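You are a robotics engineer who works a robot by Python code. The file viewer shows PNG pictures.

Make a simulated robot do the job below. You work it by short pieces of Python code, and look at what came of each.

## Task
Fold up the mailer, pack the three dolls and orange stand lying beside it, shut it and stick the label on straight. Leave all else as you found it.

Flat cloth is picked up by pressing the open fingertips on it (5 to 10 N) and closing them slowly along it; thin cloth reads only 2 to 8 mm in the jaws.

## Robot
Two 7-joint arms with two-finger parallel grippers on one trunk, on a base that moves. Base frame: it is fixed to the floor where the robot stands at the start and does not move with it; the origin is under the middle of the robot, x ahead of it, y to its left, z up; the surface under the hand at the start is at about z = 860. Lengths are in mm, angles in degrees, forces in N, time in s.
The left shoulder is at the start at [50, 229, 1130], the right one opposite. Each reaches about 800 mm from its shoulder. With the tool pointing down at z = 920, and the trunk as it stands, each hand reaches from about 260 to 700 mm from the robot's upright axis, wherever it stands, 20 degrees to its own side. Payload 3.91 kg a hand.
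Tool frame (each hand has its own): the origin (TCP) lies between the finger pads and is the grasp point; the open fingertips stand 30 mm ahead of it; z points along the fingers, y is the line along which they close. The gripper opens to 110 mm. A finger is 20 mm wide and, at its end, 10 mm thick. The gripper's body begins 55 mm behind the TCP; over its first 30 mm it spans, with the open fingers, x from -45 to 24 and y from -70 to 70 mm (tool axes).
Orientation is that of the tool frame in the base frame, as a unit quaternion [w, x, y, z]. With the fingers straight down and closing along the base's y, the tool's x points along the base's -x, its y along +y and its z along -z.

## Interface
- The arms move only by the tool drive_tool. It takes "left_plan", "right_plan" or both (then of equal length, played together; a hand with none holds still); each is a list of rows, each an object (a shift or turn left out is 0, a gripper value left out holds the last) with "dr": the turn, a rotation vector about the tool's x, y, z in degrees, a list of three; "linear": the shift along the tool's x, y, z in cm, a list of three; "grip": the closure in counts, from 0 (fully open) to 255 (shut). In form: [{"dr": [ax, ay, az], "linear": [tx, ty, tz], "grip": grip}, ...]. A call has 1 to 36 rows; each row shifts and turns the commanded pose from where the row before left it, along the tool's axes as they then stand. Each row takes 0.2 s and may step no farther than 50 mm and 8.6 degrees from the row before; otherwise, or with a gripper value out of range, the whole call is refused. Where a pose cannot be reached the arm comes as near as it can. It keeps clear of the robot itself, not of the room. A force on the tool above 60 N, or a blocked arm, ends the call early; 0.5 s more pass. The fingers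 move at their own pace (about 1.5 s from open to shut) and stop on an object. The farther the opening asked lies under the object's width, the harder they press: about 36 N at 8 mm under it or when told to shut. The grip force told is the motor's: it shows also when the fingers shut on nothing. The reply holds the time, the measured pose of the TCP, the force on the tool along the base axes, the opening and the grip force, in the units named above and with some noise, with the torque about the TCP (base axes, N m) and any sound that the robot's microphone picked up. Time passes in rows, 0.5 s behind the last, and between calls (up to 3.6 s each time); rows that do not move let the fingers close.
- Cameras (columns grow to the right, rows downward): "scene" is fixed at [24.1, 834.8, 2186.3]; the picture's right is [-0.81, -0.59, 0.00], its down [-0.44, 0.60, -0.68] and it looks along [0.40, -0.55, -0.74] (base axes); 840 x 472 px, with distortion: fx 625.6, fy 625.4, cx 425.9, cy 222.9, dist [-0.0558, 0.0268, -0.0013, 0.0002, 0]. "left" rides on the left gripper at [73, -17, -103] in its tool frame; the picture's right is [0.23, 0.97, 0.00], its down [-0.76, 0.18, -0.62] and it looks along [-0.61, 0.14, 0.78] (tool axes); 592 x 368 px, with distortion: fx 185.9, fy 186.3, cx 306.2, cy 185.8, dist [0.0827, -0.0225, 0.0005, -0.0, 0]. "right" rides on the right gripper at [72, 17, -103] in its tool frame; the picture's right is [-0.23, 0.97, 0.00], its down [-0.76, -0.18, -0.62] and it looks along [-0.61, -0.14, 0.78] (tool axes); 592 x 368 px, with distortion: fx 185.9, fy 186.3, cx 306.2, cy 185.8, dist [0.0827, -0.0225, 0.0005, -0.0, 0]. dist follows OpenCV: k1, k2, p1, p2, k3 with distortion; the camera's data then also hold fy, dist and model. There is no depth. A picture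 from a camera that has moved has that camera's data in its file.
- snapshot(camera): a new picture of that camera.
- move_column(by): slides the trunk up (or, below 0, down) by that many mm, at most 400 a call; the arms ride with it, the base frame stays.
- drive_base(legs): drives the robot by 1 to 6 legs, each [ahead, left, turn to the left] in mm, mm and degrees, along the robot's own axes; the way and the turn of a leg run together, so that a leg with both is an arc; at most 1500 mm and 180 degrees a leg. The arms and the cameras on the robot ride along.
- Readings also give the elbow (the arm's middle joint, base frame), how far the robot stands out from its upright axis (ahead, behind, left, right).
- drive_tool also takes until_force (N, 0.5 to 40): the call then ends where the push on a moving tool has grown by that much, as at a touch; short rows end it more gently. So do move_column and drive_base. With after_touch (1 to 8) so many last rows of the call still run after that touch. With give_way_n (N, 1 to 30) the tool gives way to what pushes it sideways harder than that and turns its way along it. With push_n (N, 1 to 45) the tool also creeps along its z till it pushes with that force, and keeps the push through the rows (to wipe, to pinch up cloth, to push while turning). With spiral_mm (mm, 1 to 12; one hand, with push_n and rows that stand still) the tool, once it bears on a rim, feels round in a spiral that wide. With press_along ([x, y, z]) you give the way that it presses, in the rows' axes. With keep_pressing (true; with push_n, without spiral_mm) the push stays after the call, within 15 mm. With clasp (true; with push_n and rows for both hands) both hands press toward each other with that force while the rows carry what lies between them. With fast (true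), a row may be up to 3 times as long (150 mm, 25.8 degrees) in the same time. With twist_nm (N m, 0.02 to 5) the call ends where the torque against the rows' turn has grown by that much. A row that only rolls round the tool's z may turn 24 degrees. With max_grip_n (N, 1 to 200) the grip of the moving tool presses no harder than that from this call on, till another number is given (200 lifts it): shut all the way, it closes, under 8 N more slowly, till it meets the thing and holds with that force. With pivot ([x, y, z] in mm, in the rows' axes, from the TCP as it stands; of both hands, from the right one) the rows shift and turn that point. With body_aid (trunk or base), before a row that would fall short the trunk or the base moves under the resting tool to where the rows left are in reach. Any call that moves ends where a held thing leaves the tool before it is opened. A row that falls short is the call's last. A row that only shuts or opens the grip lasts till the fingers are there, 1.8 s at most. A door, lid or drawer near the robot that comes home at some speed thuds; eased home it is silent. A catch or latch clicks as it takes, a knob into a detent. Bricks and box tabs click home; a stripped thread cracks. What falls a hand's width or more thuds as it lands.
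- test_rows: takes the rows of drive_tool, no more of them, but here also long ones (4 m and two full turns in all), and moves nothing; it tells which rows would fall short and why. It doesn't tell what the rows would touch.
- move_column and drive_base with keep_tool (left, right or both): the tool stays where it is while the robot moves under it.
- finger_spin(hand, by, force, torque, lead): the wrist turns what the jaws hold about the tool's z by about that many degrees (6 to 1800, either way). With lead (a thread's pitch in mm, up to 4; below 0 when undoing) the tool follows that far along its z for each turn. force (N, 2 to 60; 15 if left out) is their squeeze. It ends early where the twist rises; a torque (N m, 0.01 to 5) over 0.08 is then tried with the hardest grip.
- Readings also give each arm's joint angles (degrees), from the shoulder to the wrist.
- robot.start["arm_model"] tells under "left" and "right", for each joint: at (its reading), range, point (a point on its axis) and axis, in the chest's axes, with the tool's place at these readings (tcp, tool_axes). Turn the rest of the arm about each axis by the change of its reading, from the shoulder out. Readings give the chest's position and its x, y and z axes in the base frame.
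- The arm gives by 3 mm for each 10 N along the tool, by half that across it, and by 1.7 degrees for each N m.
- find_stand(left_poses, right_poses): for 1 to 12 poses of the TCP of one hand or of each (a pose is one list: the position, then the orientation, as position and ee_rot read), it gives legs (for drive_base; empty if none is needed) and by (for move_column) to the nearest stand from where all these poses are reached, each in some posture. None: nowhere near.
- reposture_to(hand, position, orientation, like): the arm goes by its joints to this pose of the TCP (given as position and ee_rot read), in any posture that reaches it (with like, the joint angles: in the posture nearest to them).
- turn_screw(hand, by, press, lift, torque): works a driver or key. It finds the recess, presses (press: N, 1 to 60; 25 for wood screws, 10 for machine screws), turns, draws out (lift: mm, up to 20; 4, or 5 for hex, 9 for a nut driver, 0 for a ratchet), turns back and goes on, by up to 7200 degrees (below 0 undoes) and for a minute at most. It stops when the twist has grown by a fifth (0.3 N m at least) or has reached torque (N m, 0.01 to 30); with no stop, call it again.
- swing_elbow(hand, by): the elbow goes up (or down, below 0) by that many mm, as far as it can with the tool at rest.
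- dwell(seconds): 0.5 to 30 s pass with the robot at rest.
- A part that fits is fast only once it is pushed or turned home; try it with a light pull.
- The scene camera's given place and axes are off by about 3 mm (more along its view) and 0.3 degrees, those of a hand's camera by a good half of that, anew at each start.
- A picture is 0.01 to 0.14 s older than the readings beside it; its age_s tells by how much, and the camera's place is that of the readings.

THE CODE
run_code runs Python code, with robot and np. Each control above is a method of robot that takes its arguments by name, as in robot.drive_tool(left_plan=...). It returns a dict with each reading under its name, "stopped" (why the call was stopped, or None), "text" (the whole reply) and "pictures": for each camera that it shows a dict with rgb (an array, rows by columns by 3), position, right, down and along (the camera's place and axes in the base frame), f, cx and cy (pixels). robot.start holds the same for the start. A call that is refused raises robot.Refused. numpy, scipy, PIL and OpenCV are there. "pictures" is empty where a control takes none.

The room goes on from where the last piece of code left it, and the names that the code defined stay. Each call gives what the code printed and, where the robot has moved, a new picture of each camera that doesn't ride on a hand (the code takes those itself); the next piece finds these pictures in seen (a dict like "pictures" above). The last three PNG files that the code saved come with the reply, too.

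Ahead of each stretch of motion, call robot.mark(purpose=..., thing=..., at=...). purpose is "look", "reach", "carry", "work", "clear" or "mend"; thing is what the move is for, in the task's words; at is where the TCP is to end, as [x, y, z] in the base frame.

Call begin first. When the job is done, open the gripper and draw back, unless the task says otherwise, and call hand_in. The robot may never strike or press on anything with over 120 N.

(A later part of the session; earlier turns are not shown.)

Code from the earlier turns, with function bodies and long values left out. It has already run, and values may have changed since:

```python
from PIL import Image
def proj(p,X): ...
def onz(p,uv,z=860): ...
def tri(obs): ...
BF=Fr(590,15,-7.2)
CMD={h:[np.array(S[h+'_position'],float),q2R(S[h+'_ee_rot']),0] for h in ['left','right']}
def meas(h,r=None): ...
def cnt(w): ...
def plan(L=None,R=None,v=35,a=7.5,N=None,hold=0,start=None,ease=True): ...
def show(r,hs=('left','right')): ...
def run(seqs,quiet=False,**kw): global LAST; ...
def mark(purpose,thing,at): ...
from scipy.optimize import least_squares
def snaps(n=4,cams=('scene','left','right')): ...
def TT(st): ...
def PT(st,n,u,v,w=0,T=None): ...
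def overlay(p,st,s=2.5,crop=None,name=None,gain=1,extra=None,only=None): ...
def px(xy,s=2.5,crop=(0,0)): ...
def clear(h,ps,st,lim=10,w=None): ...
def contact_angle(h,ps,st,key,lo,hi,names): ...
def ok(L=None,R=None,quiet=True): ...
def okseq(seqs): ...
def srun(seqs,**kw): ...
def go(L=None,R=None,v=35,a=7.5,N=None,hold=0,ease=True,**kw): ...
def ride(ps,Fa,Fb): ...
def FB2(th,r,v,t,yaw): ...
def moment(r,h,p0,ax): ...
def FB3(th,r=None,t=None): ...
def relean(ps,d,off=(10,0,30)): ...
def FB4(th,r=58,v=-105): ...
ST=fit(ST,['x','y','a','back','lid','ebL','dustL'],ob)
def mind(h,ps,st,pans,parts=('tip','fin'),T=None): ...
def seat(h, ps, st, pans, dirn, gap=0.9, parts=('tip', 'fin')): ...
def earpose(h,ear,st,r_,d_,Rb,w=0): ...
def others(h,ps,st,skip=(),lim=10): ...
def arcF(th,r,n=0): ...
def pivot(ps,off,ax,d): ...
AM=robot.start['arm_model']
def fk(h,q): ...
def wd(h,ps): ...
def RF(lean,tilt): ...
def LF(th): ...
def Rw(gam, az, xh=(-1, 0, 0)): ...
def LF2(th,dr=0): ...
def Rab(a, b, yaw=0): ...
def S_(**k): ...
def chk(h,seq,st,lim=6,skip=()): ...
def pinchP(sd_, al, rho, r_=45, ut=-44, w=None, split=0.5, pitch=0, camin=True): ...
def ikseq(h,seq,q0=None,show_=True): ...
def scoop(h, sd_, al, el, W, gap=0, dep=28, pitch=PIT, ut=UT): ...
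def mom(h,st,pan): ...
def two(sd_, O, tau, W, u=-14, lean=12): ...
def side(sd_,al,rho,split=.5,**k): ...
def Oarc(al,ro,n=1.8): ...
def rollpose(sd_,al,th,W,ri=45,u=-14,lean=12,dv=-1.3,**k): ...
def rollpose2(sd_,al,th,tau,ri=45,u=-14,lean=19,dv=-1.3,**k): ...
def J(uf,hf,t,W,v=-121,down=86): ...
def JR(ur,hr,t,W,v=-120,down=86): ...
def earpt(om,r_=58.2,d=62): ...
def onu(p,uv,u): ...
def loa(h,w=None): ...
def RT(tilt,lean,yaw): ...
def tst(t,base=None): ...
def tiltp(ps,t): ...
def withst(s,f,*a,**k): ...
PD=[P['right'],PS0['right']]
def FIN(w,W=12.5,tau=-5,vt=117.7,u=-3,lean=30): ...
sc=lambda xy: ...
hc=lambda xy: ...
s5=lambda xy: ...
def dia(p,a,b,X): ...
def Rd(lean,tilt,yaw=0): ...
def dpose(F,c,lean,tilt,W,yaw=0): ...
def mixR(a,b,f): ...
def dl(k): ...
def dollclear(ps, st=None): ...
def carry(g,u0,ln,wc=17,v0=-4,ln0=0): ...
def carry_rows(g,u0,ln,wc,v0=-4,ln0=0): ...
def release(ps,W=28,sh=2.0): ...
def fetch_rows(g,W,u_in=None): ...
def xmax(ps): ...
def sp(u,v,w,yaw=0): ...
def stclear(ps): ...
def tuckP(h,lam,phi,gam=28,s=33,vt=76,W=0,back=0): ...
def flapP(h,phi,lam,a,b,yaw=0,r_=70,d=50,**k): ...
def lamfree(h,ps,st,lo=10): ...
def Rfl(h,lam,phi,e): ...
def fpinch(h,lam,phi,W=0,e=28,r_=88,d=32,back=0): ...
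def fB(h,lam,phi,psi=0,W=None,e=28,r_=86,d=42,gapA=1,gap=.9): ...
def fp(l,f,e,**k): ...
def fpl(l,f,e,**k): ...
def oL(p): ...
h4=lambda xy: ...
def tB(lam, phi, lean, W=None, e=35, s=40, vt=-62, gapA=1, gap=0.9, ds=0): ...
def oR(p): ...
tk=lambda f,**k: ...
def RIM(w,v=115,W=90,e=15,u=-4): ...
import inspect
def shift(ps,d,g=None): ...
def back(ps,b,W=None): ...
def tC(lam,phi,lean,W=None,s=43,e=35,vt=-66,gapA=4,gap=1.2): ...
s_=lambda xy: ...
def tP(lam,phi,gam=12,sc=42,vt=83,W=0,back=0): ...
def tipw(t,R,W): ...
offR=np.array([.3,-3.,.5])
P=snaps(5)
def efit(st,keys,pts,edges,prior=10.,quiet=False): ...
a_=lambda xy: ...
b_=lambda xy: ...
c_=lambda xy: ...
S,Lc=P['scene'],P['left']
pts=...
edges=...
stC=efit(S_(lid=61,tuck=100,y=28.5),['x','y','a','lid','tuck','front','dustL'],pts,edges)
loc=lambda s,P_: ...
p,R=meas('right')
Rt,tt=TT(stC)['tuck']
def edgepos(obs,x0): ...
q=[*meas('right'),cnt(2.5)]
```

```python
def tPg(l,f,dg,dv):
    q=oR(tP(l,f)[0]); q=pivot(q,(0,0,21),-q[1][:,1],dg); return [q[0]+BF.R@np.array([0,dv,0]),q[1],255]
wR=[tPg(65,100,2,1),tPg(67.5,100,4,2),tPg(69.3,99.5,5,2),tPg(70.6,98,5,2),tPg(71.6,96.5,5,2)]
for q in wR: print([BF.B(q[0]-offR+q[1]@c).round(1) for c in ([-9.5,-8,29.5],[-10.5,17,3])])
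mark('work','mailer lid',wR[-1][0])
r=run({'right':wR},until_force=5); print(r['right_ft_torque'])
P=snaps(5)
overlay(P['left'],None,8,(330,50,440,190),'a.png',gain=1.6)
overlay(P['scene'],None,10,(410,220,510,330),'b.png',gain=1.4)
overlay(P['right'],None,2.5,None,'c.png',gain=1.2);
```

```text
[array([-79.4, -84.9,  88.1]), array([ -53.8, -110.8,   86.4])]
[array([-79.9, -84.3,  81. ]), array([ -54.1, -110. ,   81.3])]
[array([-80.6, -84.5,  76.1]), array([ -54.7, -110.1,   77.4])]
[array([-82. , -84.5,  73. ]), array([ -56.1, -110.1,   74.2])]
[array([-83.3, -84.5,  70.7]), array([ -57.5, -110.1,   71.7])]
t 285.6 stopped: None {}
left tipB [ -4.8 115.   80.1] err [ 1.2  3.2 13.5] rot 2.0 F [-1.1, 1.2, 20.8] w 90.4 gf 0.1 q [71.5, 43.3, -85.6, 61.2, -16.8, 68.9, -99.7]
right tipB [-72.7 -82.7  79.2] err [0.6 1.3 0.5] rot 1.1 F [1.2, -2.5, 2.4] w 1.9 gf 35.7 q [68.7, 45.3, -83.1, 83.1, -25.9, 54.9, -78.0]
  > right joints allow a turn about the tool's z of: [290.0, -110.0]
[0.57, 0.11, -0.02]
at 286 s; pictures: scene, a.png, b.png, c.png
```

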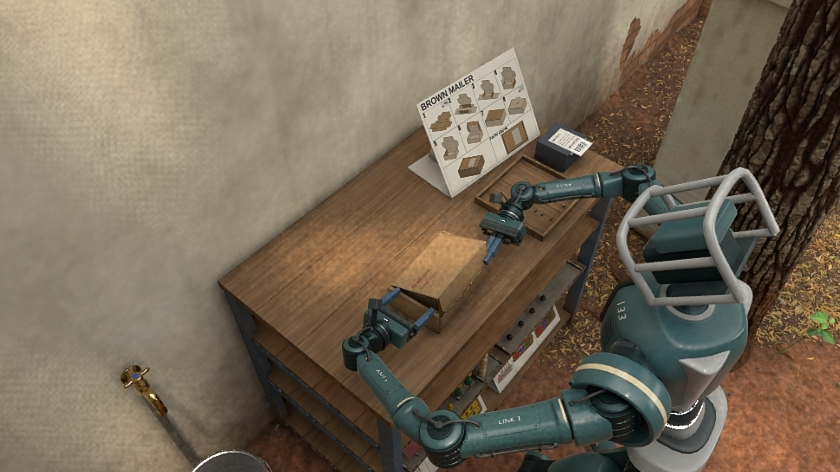

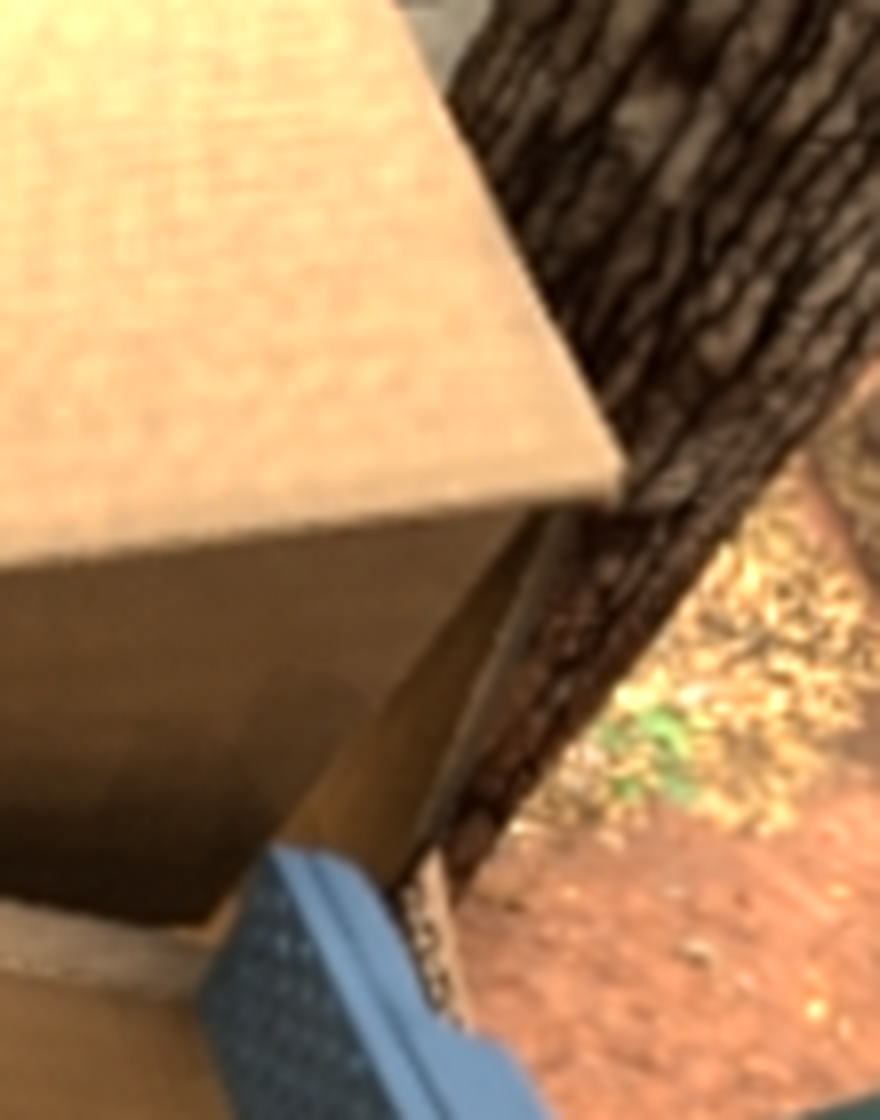

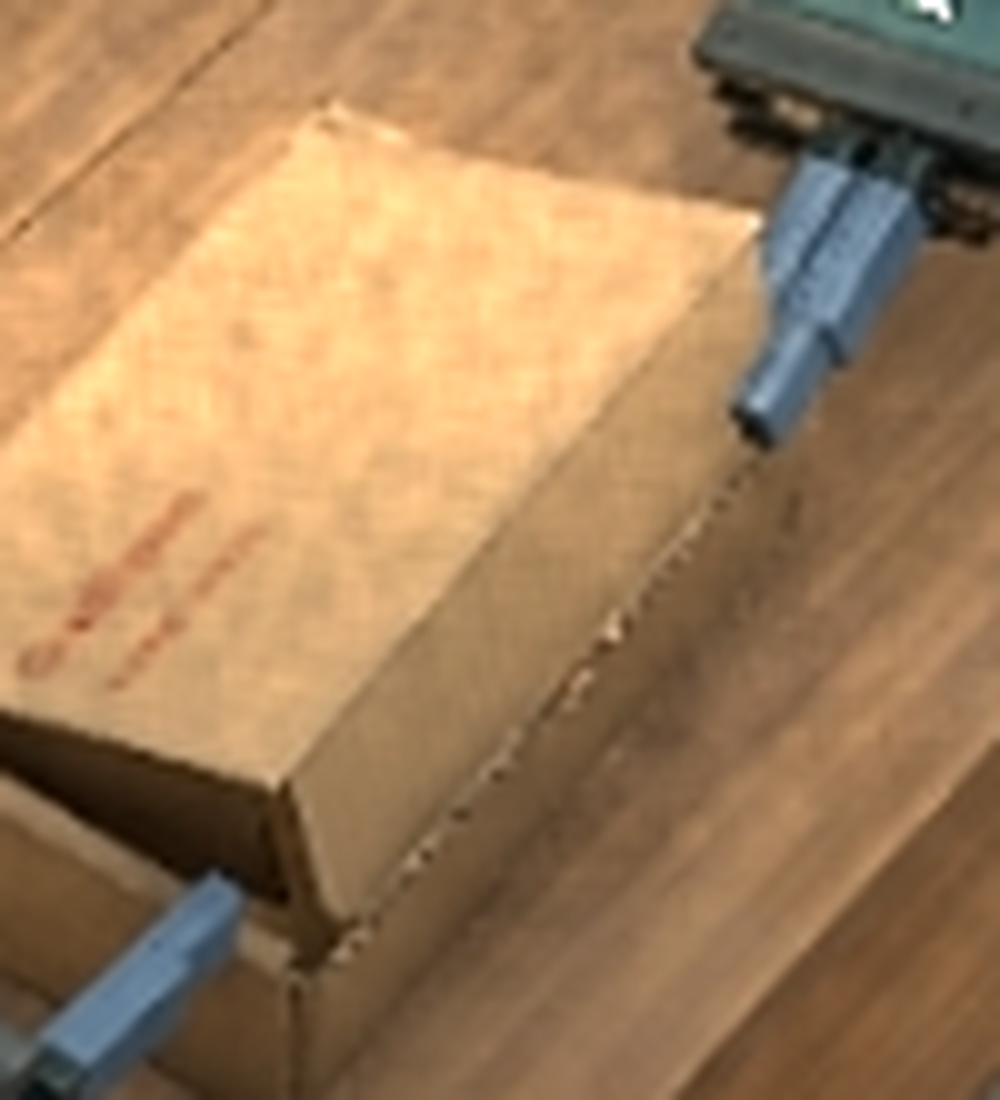

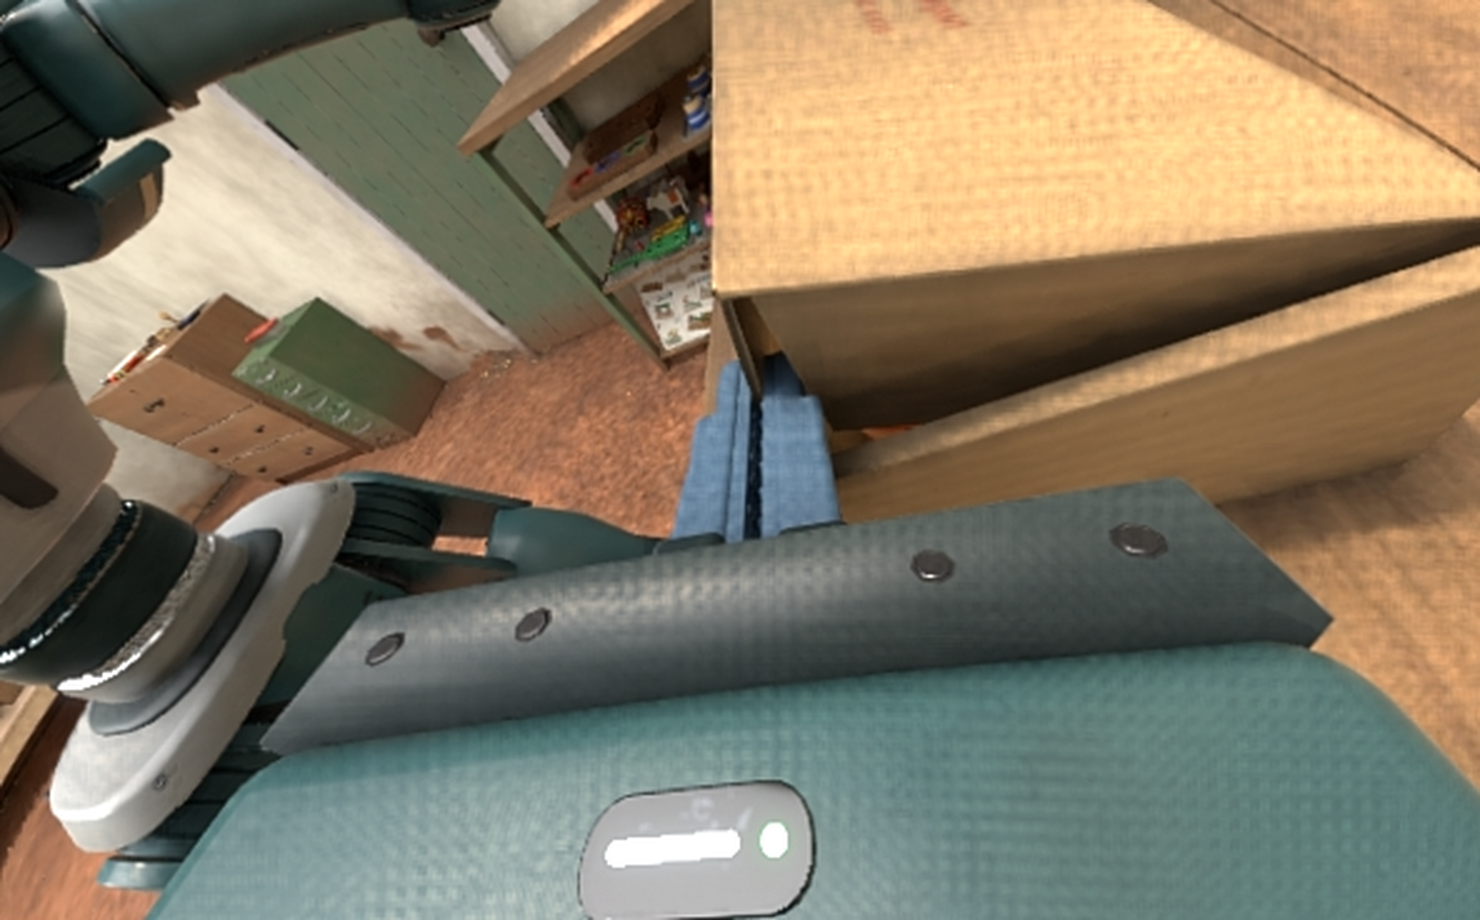

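```python
S,Lc=P['scene'],P['left']
cr,res=edgepos([(S,(0,0),[b_(q) for q in ((287,782),(450,590),(615,400),(762,217))]),(Lc,(0,0),[a_((627,468)),a_((397,5))])],[-65,125]); print(cr,res)
lam=90-np.degrees(np.arctan2(cr[1]-1.4-71.5,77-cr[0])); print('lid',lam)
ST.update(y=27.5,x=566.5,a=.2,z=862.6,front=87,dustL=101); BF.set(566.5,27.5,.2,862)
st=S_(lid=lam,tuck=96.5)
print(BF.B(PT(st,'lid',298,0,-1.4)),BF.B(PT(st,'tuck',365,0,-1.4)))
offL=np.array([-1.3,-3.3,0])
top=RIM(130,62,e=33,u=-3)
q,d=seat('left',top,st,['lid'],np.array([0,0,-1.]),gap=1.4); print(BF.B(q[0]+q[1]@[-9.5,0,30]),d)
wt=BF.B(q[0]+q[1]@[-9.5,0,30])[2]
wL=[RIM(80,117,e=16),RIM(118,121,e=26),RIM(wt+12,100,e=31),RIM(wt+7,70,e=33,u=-3),RIM(wt+1,62,e=33,u=-3)]
c0=[CMD['left'][0]-offL,CMD['left'][1],CMD['left'][2]]
sq=plan(wL,None,v=19,start={'left':c0})
for q in sq['left']: print(BF.B(q[0]+q[1]@[-9.5,0,30]).round(1),wd('left',q),clear('left',q,st,lim=7)[:2])
```

```text
[-63.6 128.1] [-0.5 -0.2 -0.1  0.8 -0.   0. ]
lid 68.56487277909802
[-59.87   0.   130.13] [-80.15   0.    64.79]
[ -3.    62.   129.96] (1.4540688547437322, 'tip+', 'lid', (296, 63))
[ -4.5 116.3  64.7] 546 [(-4.1, 'tip+', 'outL', (-53, 189)), (-3.9, 'tip-', 'outL', (45, 189))]
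[ -4.  117.   80.3] 543 []
[ -4.  118.7  97. ] 535 []
[ -4.  120.5 113.8] 529 []
[ -4.  112.4 127.7] 524 [(6.2, 'tip+', 'lid', (298, 105)), (6.9, 'tip+', 'dustL', (292, 105))]
[ -4.  101.1 140.7] 520 []
[ -3.5  83.8 139.2] 518 []
[ -3.   68.7 136. ] 517 [(6.9, 'tip+', 'lid', (298, 69))]
[ -3.  62. 131.] 516 [(2.4, 'tip+', 'lid', (296, 63)), (3.9, 'tip+', 'tuck', (298, 62))]
at 286 s; pictures: none, as the robot has not moved
```

```python
wL=[RIM(80,117,e=16),RIM(120,122,e=26,u=2),RIM(137,100,e=31,u=6),RIM(132,70,e=33,u=8),RIM(120,62,e=33,u=8)]
sq=plan([oL(w) for w in wL],None,v=19)
for q in sq['left']:
    q=[q[0]-offL,q[1],q[2]]; print(BF.B(q[0]+q[1]@[-9.5,0,30]).round(1),clear('left',q,S_(lid=69.5,tuck=96.5),lim=7)[:2])
mark('reach','mailer lid',wL[-1][0])
r=srun(sq,quiet=True); show(r); print(r['left_ft_torque'],r['right_ft_torque'])
P=snaps(5)
overlay(P['left'],None,2.5,None,'a.png',gain=1.2)
overlay(P['scene'],None,7,(380,200,540,350),'b.png',gain=1.3)
overlay(P['right'],None,2.5,None,'c.png',gain=1.1);
```

```text
[ -4.5 116.3  63.9] [(-4.1, 'tip+', 'outL', (-53, 189)), (-4.1, 'tip-', 'outL', (45, 189))]
[ -4.1 116.9  78. ] [(5.5, 'tip+', 'rimL', (-49, 189)), (5.5, 'tip-', 'rimL', (50, 189))]
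[ -2.  118.6  93.2] []
[  0.3 120.5 108.3] []
[  2.5 119.2 122.1] []
[  4.7 107.2 131.4] []
[  6.4  93.5 135.9] []
[  7.5  77.2 133.2] []
[  8.   66.2 126.3] [(4.4, 'tip+', 'lid', (284, 67))]
[  8.  62. 120.] [(-0.1, 'tip+', 'lid', (280, 63))]
t 288.0 stopped: None {}
left tipB [  8.1  56.3 127.9] err [ 1.4  2.9 -0.2] rot 0.6 F [0.2, 0.7, 0.6] w 90.3 gf 0.0 q [90.0, 38.2, -95.4, 68.9, -32.6, 61.5, -76.4]
right tipB [-72.6 -83.2  77.5] err [ 0.5  2.7 -1.1] rot 1.0 F [0.3, -1.4, 2.2] w 1.9 gf 36.3 q [68.8, 45.3, -83.2, 83.3, -25.9, 54.8, -77.8]
  > left joints allow a turn about the tool's z of: [100.0, -270.0]
[-0.04, 0.05, -0.01] [0.51, 0.1, 0.03]
at 288 s; pictures: scene, a.png, b.png, c.png
```

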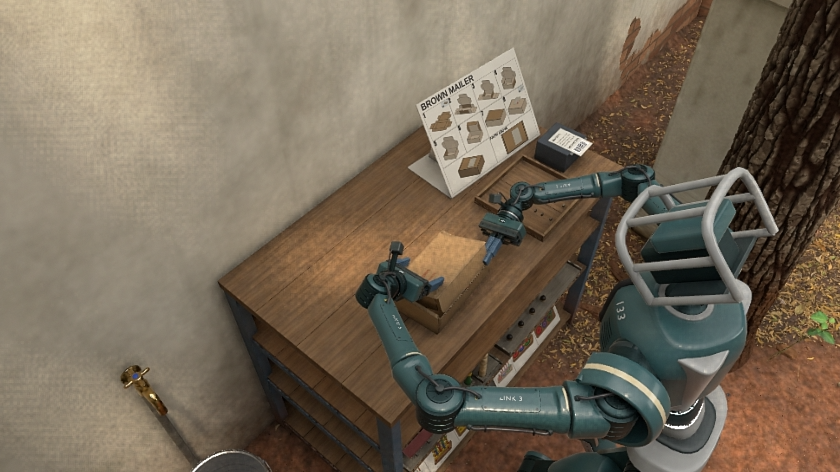

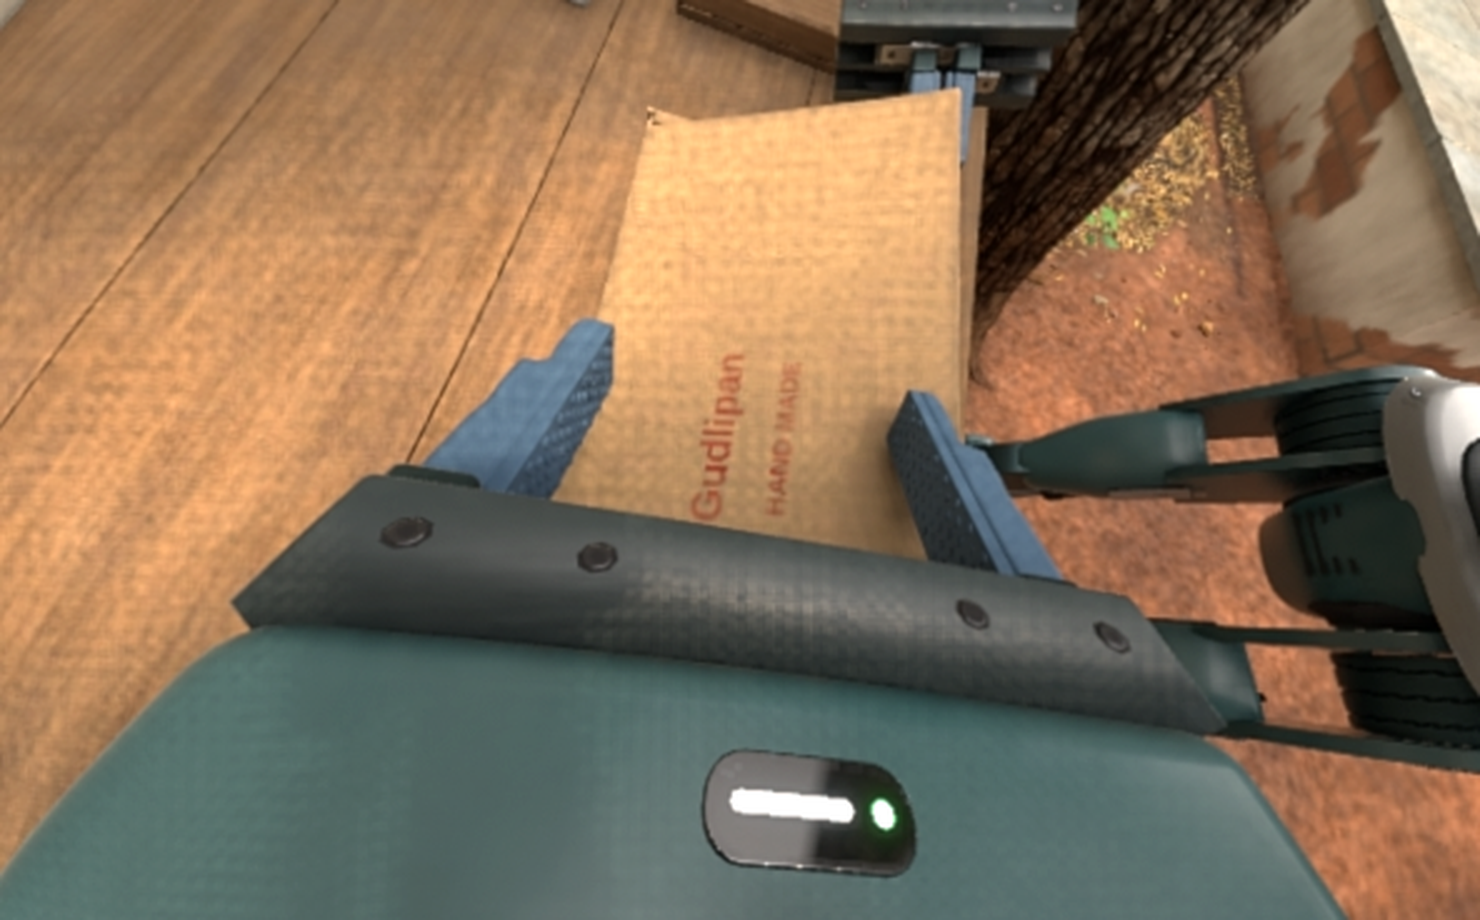

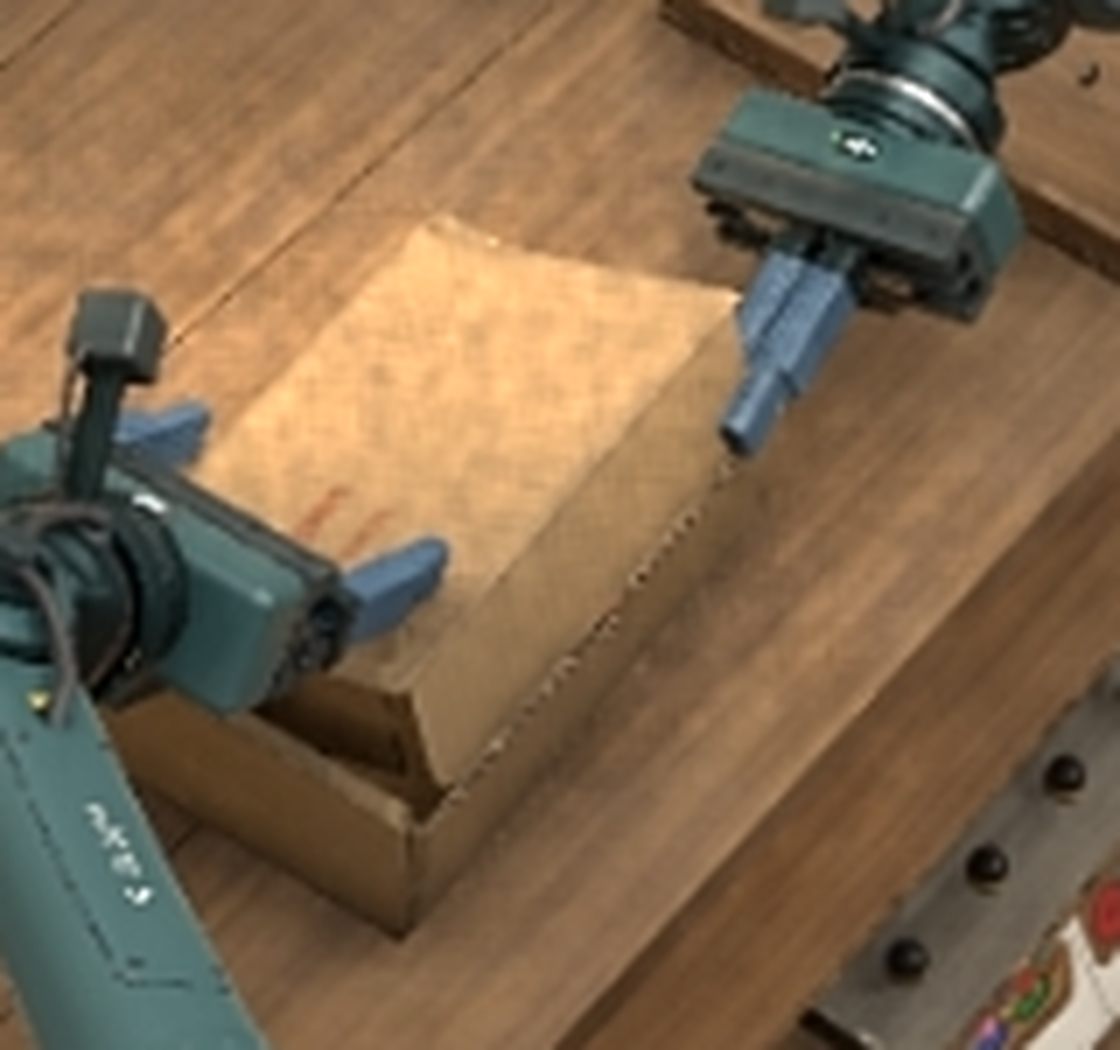

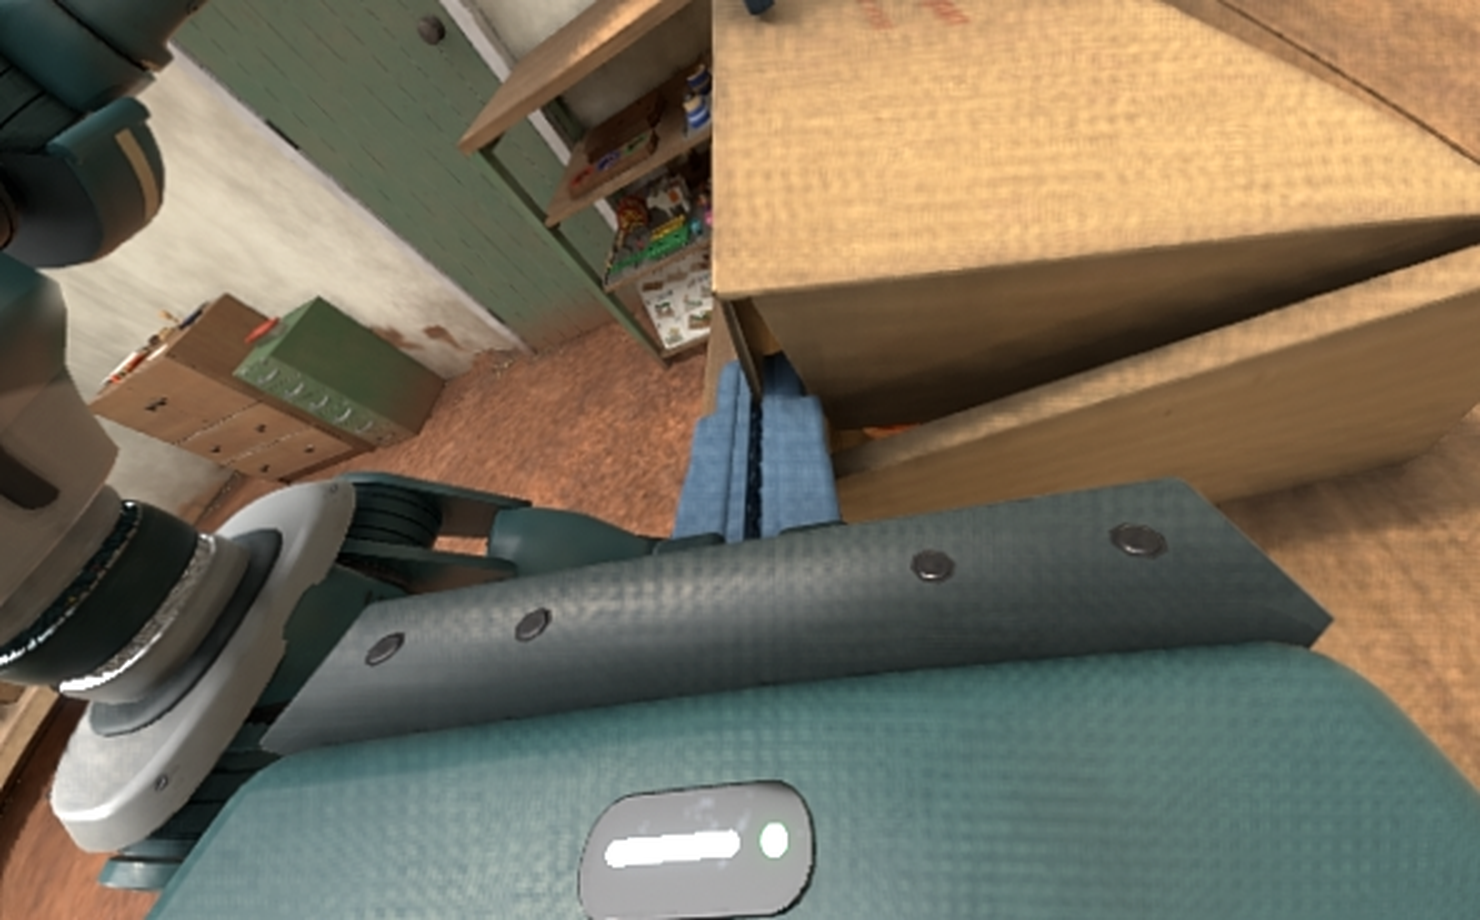

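```python
SS=snaps(12,('scene',))['scene']
overlay(SS,None,14,(525,112,605,182),'a.png',gain=1.5)
im=overlay(SS,None,14,(525,112,605,182),None,gain=1.0)
g=(np.clip(im/255.,0,1)**.5*255).astype(np.uint8); Image.fromarray(g).save('a.png')
overlay(PD[-1],None,2.5,None,'b.png',gain=1.2); overlay(PD[-2],None,2.5,None,'c.png',gain=1.2)
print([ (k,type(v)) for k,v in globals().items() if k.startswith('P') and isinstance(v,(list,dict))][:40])
```

```text
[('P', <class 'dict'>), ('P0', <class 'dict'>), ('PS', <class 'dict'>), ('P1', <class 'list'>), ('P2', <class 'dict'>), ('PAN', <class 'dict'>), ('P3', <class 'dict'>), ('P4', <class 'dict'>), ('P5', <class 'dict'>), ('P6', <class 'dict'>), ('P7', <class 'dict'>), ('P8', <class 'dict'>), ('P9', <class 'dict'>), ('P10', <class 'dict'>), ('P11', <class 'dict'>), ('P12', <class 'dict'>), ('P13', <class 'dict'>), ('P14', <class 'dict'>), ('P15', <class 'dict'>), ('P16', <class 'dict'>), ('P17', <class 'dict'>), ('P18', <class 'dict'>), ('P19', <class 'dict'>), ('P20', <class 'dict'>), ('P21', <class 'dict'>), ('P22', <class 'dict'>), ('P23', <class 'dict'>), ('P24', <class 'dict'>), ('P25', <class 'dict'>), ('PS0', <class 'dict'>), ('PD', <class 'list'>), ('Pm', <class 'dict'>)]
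at 288 s; pictures: a.png, b.png, c.png
```

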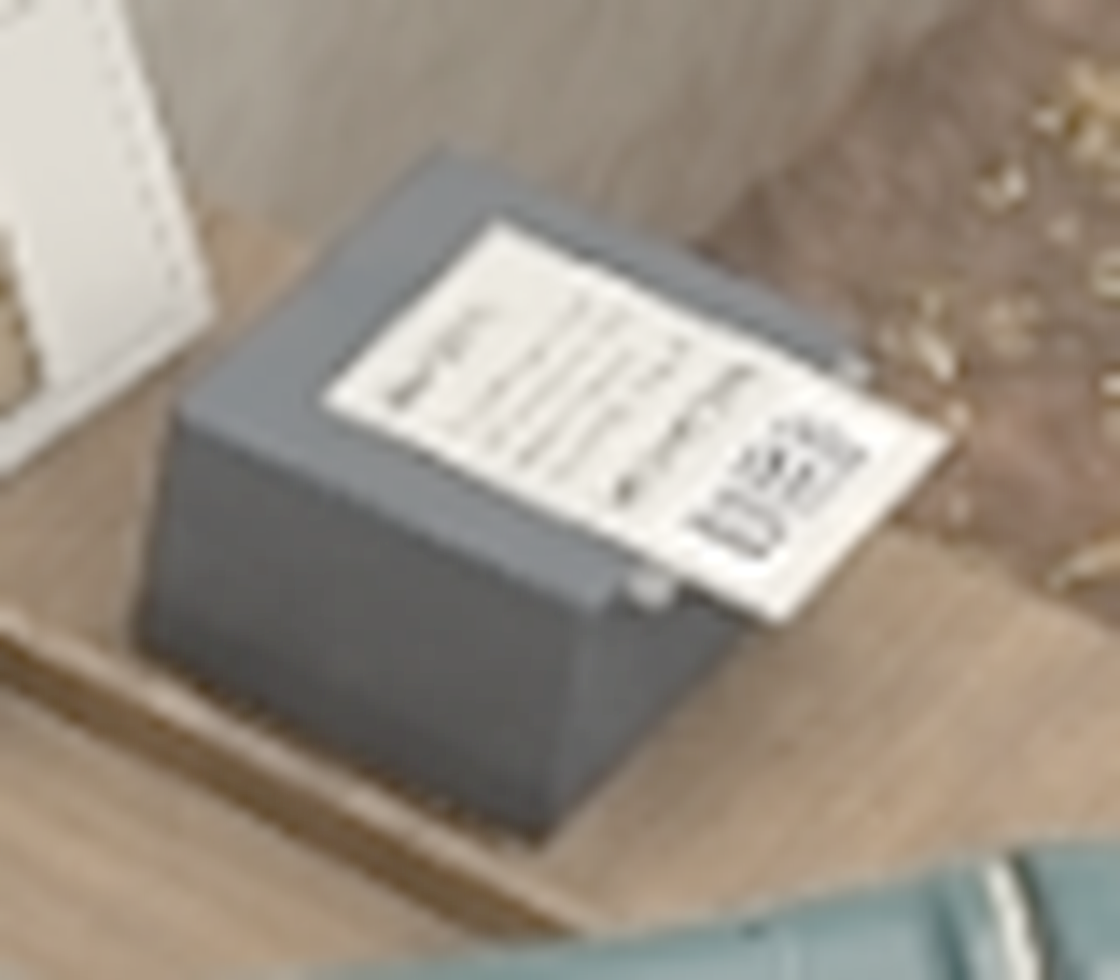

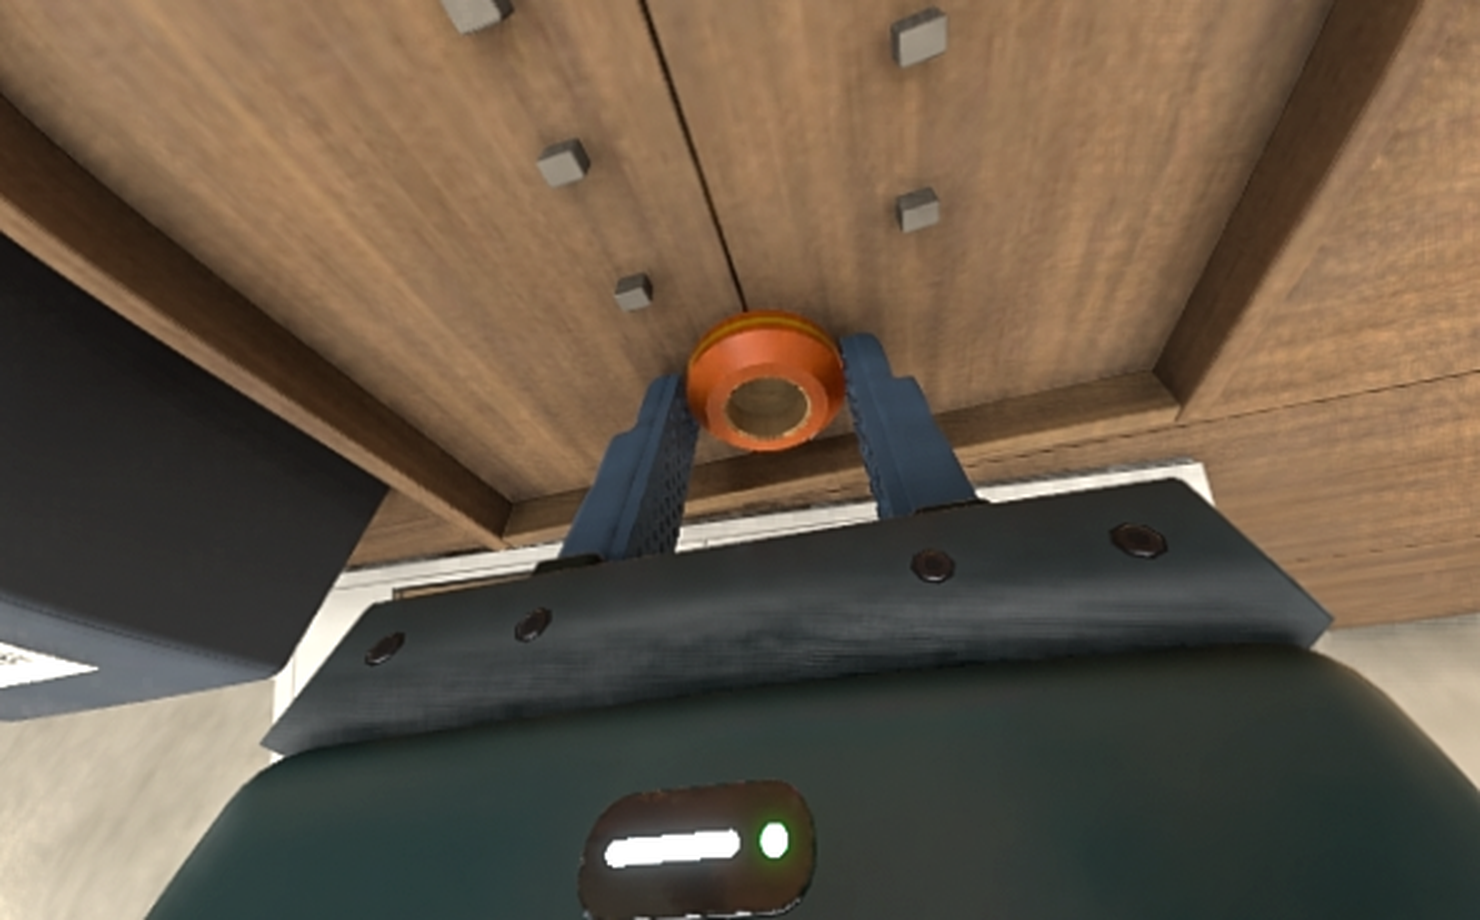

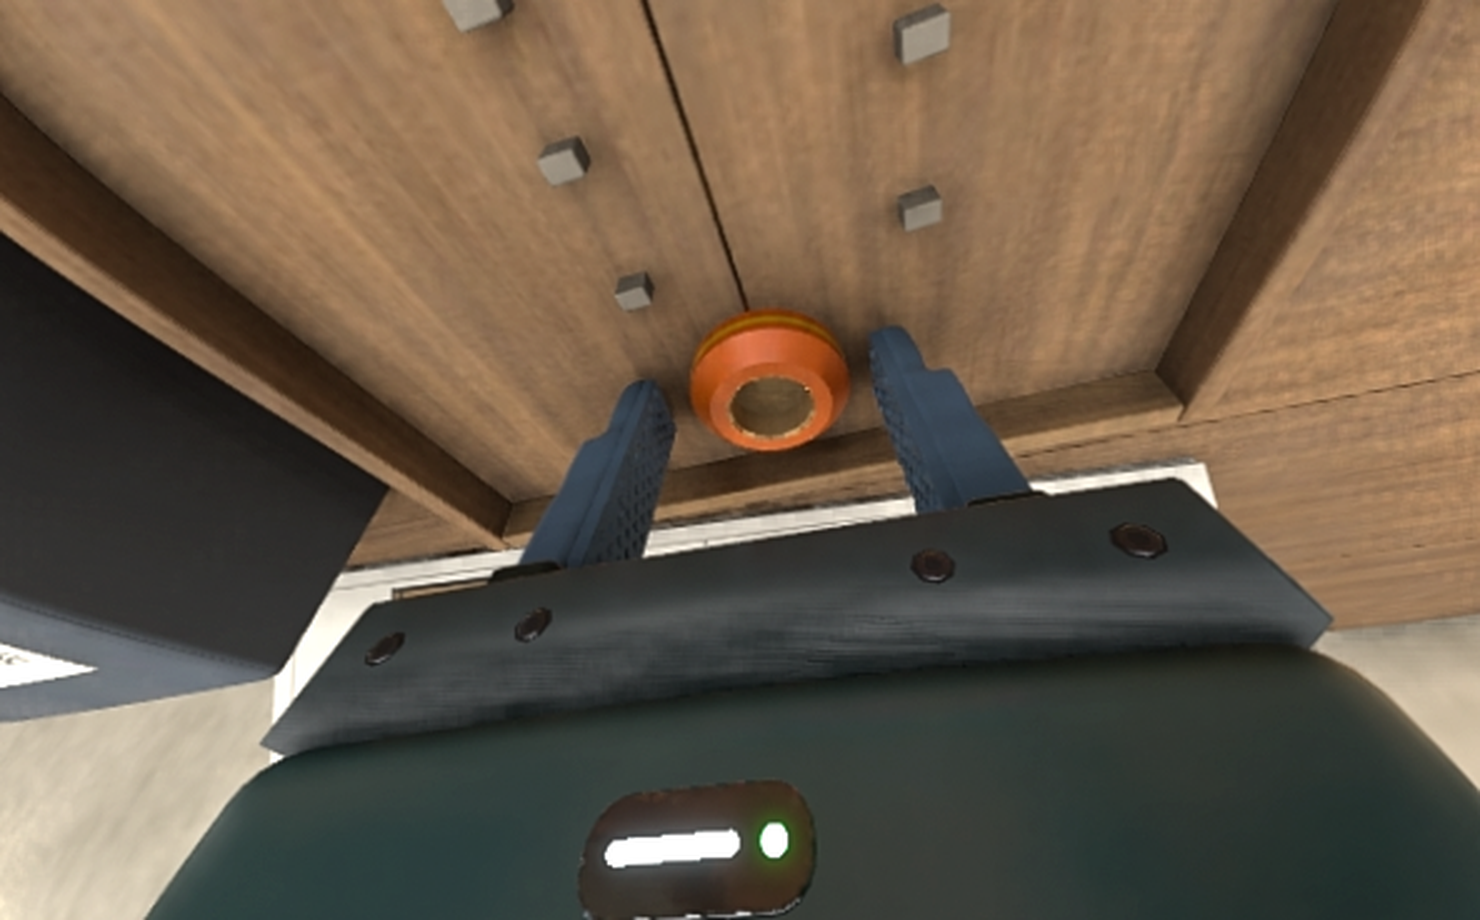

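```python
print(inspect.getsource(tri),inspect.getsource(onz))
z_=lambda xy:px(xy,14,(525,112))
for nm,a,b in (('label far-left',(320,402),(100,668)),('block far-left top',(177,408),(280,672)),('block far-left foot',(130,640),(390,488))):
    print(nm,tri([(SS,z_(a)),(PD[-1],px(b))]))
for a in ((130,640),(545,845)): print('foot',onz(SS,z_(a),862))
```

```text
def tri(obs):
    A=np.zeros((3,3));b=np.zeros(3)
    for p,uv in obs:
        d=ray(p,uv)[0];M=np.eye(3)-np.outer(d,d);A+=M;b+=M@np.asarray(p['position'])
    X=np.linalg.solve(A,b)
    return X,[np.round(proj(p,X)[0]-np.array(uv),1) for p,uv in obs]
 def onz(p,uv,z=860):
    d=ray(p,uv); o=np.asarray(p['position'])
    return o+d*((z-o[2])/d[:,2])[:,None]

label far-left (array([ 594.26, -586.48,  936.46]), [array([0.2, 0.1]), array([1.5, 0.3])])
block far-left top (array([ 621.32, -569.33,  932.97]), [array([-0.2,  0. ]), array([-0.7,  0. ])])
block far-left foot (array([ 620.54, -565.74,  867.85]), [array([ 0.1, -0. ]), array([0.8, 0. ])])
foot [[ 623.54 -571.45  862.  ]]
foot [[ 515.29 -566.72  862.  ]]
at 288 s; pictures: none, as the robot has not moved
```

```python
LC=np.array([onz(SS,z_(a),936)[0] for a in ((320,402),(497,218),(955,437),(778,625))]); print(LC.round(1))
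print('size',[round(np.linalg.norm(LC[i]-LC[(i+1)%4]),1) for i in range(4)],'yaw',[round(np.degrees(np.arctan2(*(a-b)[1::-1])),1) for a,b in ((LC[0],LC[3]),(LC[1],LC[2]))])
print('block',np.array([onz(SS,z_(a),935)[0] for a in ((177,408),(443,145),(850,340),(595,605))]).round(1))
print('bar',np.array([onz(SS,z_(a),933)[0] for a in ((655,595),(858,372))]).round(1))
# card picture for the label's place
overlay(SS,None,14,(490,112,540,162),'a.png',gain=1.2)
overlay(SS,None,14,(448,145,494,185),'b.png',gain=1.2)
print({k:np.round(v,2).tolist() for k,v in AM['right'].items()})
```

```text
[[ 595.1 -586.9  936. ]
 [ 593.8 -667.5  936. ]
 [ 476.4 -660.2  936. ]
 [ 479.7 -580.4  936. ]]
size [np.float64(80.7), np.float64(117.6), np.float64(79.8), np.float64(115.6)] yaw [np.float64(-3.2), np.float64(-3.6)]
block [[ 620.1 -567.3  935. ]
 [ 616.6 -684.8  935. ]
 [ 510.5 -677.7  935. ]
 [ 515.  -563.7  935. ]]
bar [[ 506.8 -576.7  933. ]
 [ 504.8 -671.1  933. ]]
Traceback (most recent call last):
  File "code189", line 8, in <module>
    print({k:np.round(v,2).tolist() for k,v in AM['right'].items()})
             ~~~~~~~~^^^^^
numpy._core._exceptions._UFuncOutputCastingError: Cannot cast ufunc 'multiply' output from dtype('float64') to dtype('bool') with casting rule 'same_kind'
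at 288 s; pictures: a.png, b.png
```

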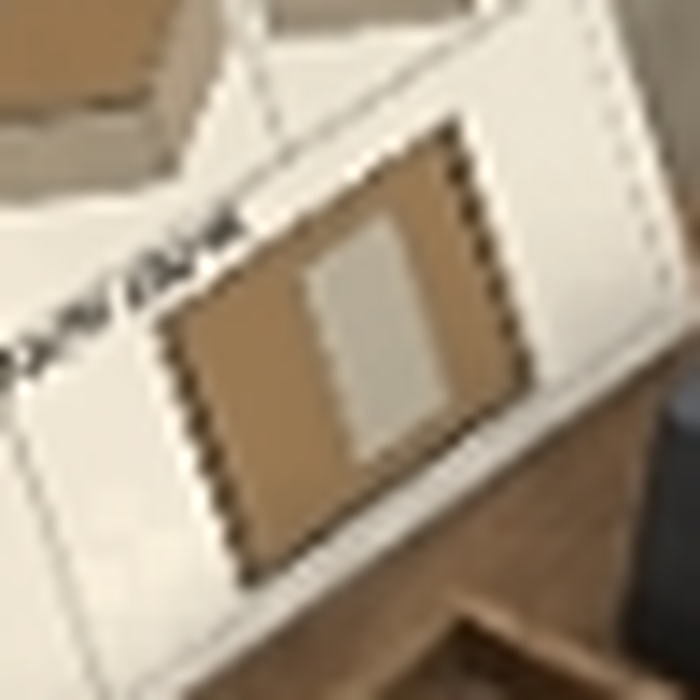

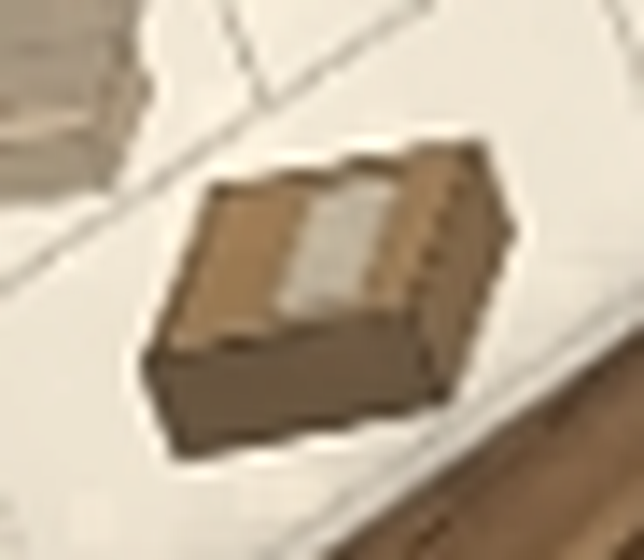

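```python
c=CMD['right']; zt=c[1][:,2]; up_=np.array([0,0,1.]); fw=-BF.R[:,0]
o1=[c[0]+up_*2.5+fw*1.0,c[1],cnt(7.5)]
o2=[o1[0]-zt*12+up_*1,c[1],cnt(7.5)]; o3=[o1[0]-zt*27+up_*3,c[1],cnt(7.5)]; o4=[o1[0]-zt*42+up_*6,c[1],cnt(8)]
Ls=[oL(RIM(w,62,e=33,u=8)) for w in (118,116.5,116,116,116,116)]
mark('clear','mailer lid',o4[0])
r=run({'left':Ls,'right':[[c[0]+up_*1.5,c[1],cnt(7.5)],o1,o1,o2,o3,o4]},quiet=True); show(r)
P=snaps(4)
overlay(P['left'],None,2.5,None,'a.png',gain=1.2)
overlay(P['scene'],None,7,(380,200,540,350),'b.png',gain=1.3)
overlay(P['right'],None,2.5,None,'c.png',gain=1.1);
```

```text
t 290.4 stopped: None {}
left tipB [  7.2  57.5 126. ] err [0.5 4.1 1.9] rot 0.6 F [-0.7, -1.0, 2.8] w 90.6 gf 0.1 q [89.6, 38.1, -95.4, 68.8, -32.8, 61.3, -76.7]
right tipB [ -72.6 -124.8   98.6] err [-1.3  1.5  0.1] rot 0.2 F [0.4, -0.4, 1.6] w 7.5 gf 0.1 q [70.7, 50.3, -81.9, 83.8, -26.1, 59.8, -76.3]
  > left joints allow a turn about the tool's z of: [100.0, -270.0]
  > right joints allow a turn about the tool's z of: [280.0, -110.0]
at 290 s; pictures: scene, a.png, b.png, c.png
```

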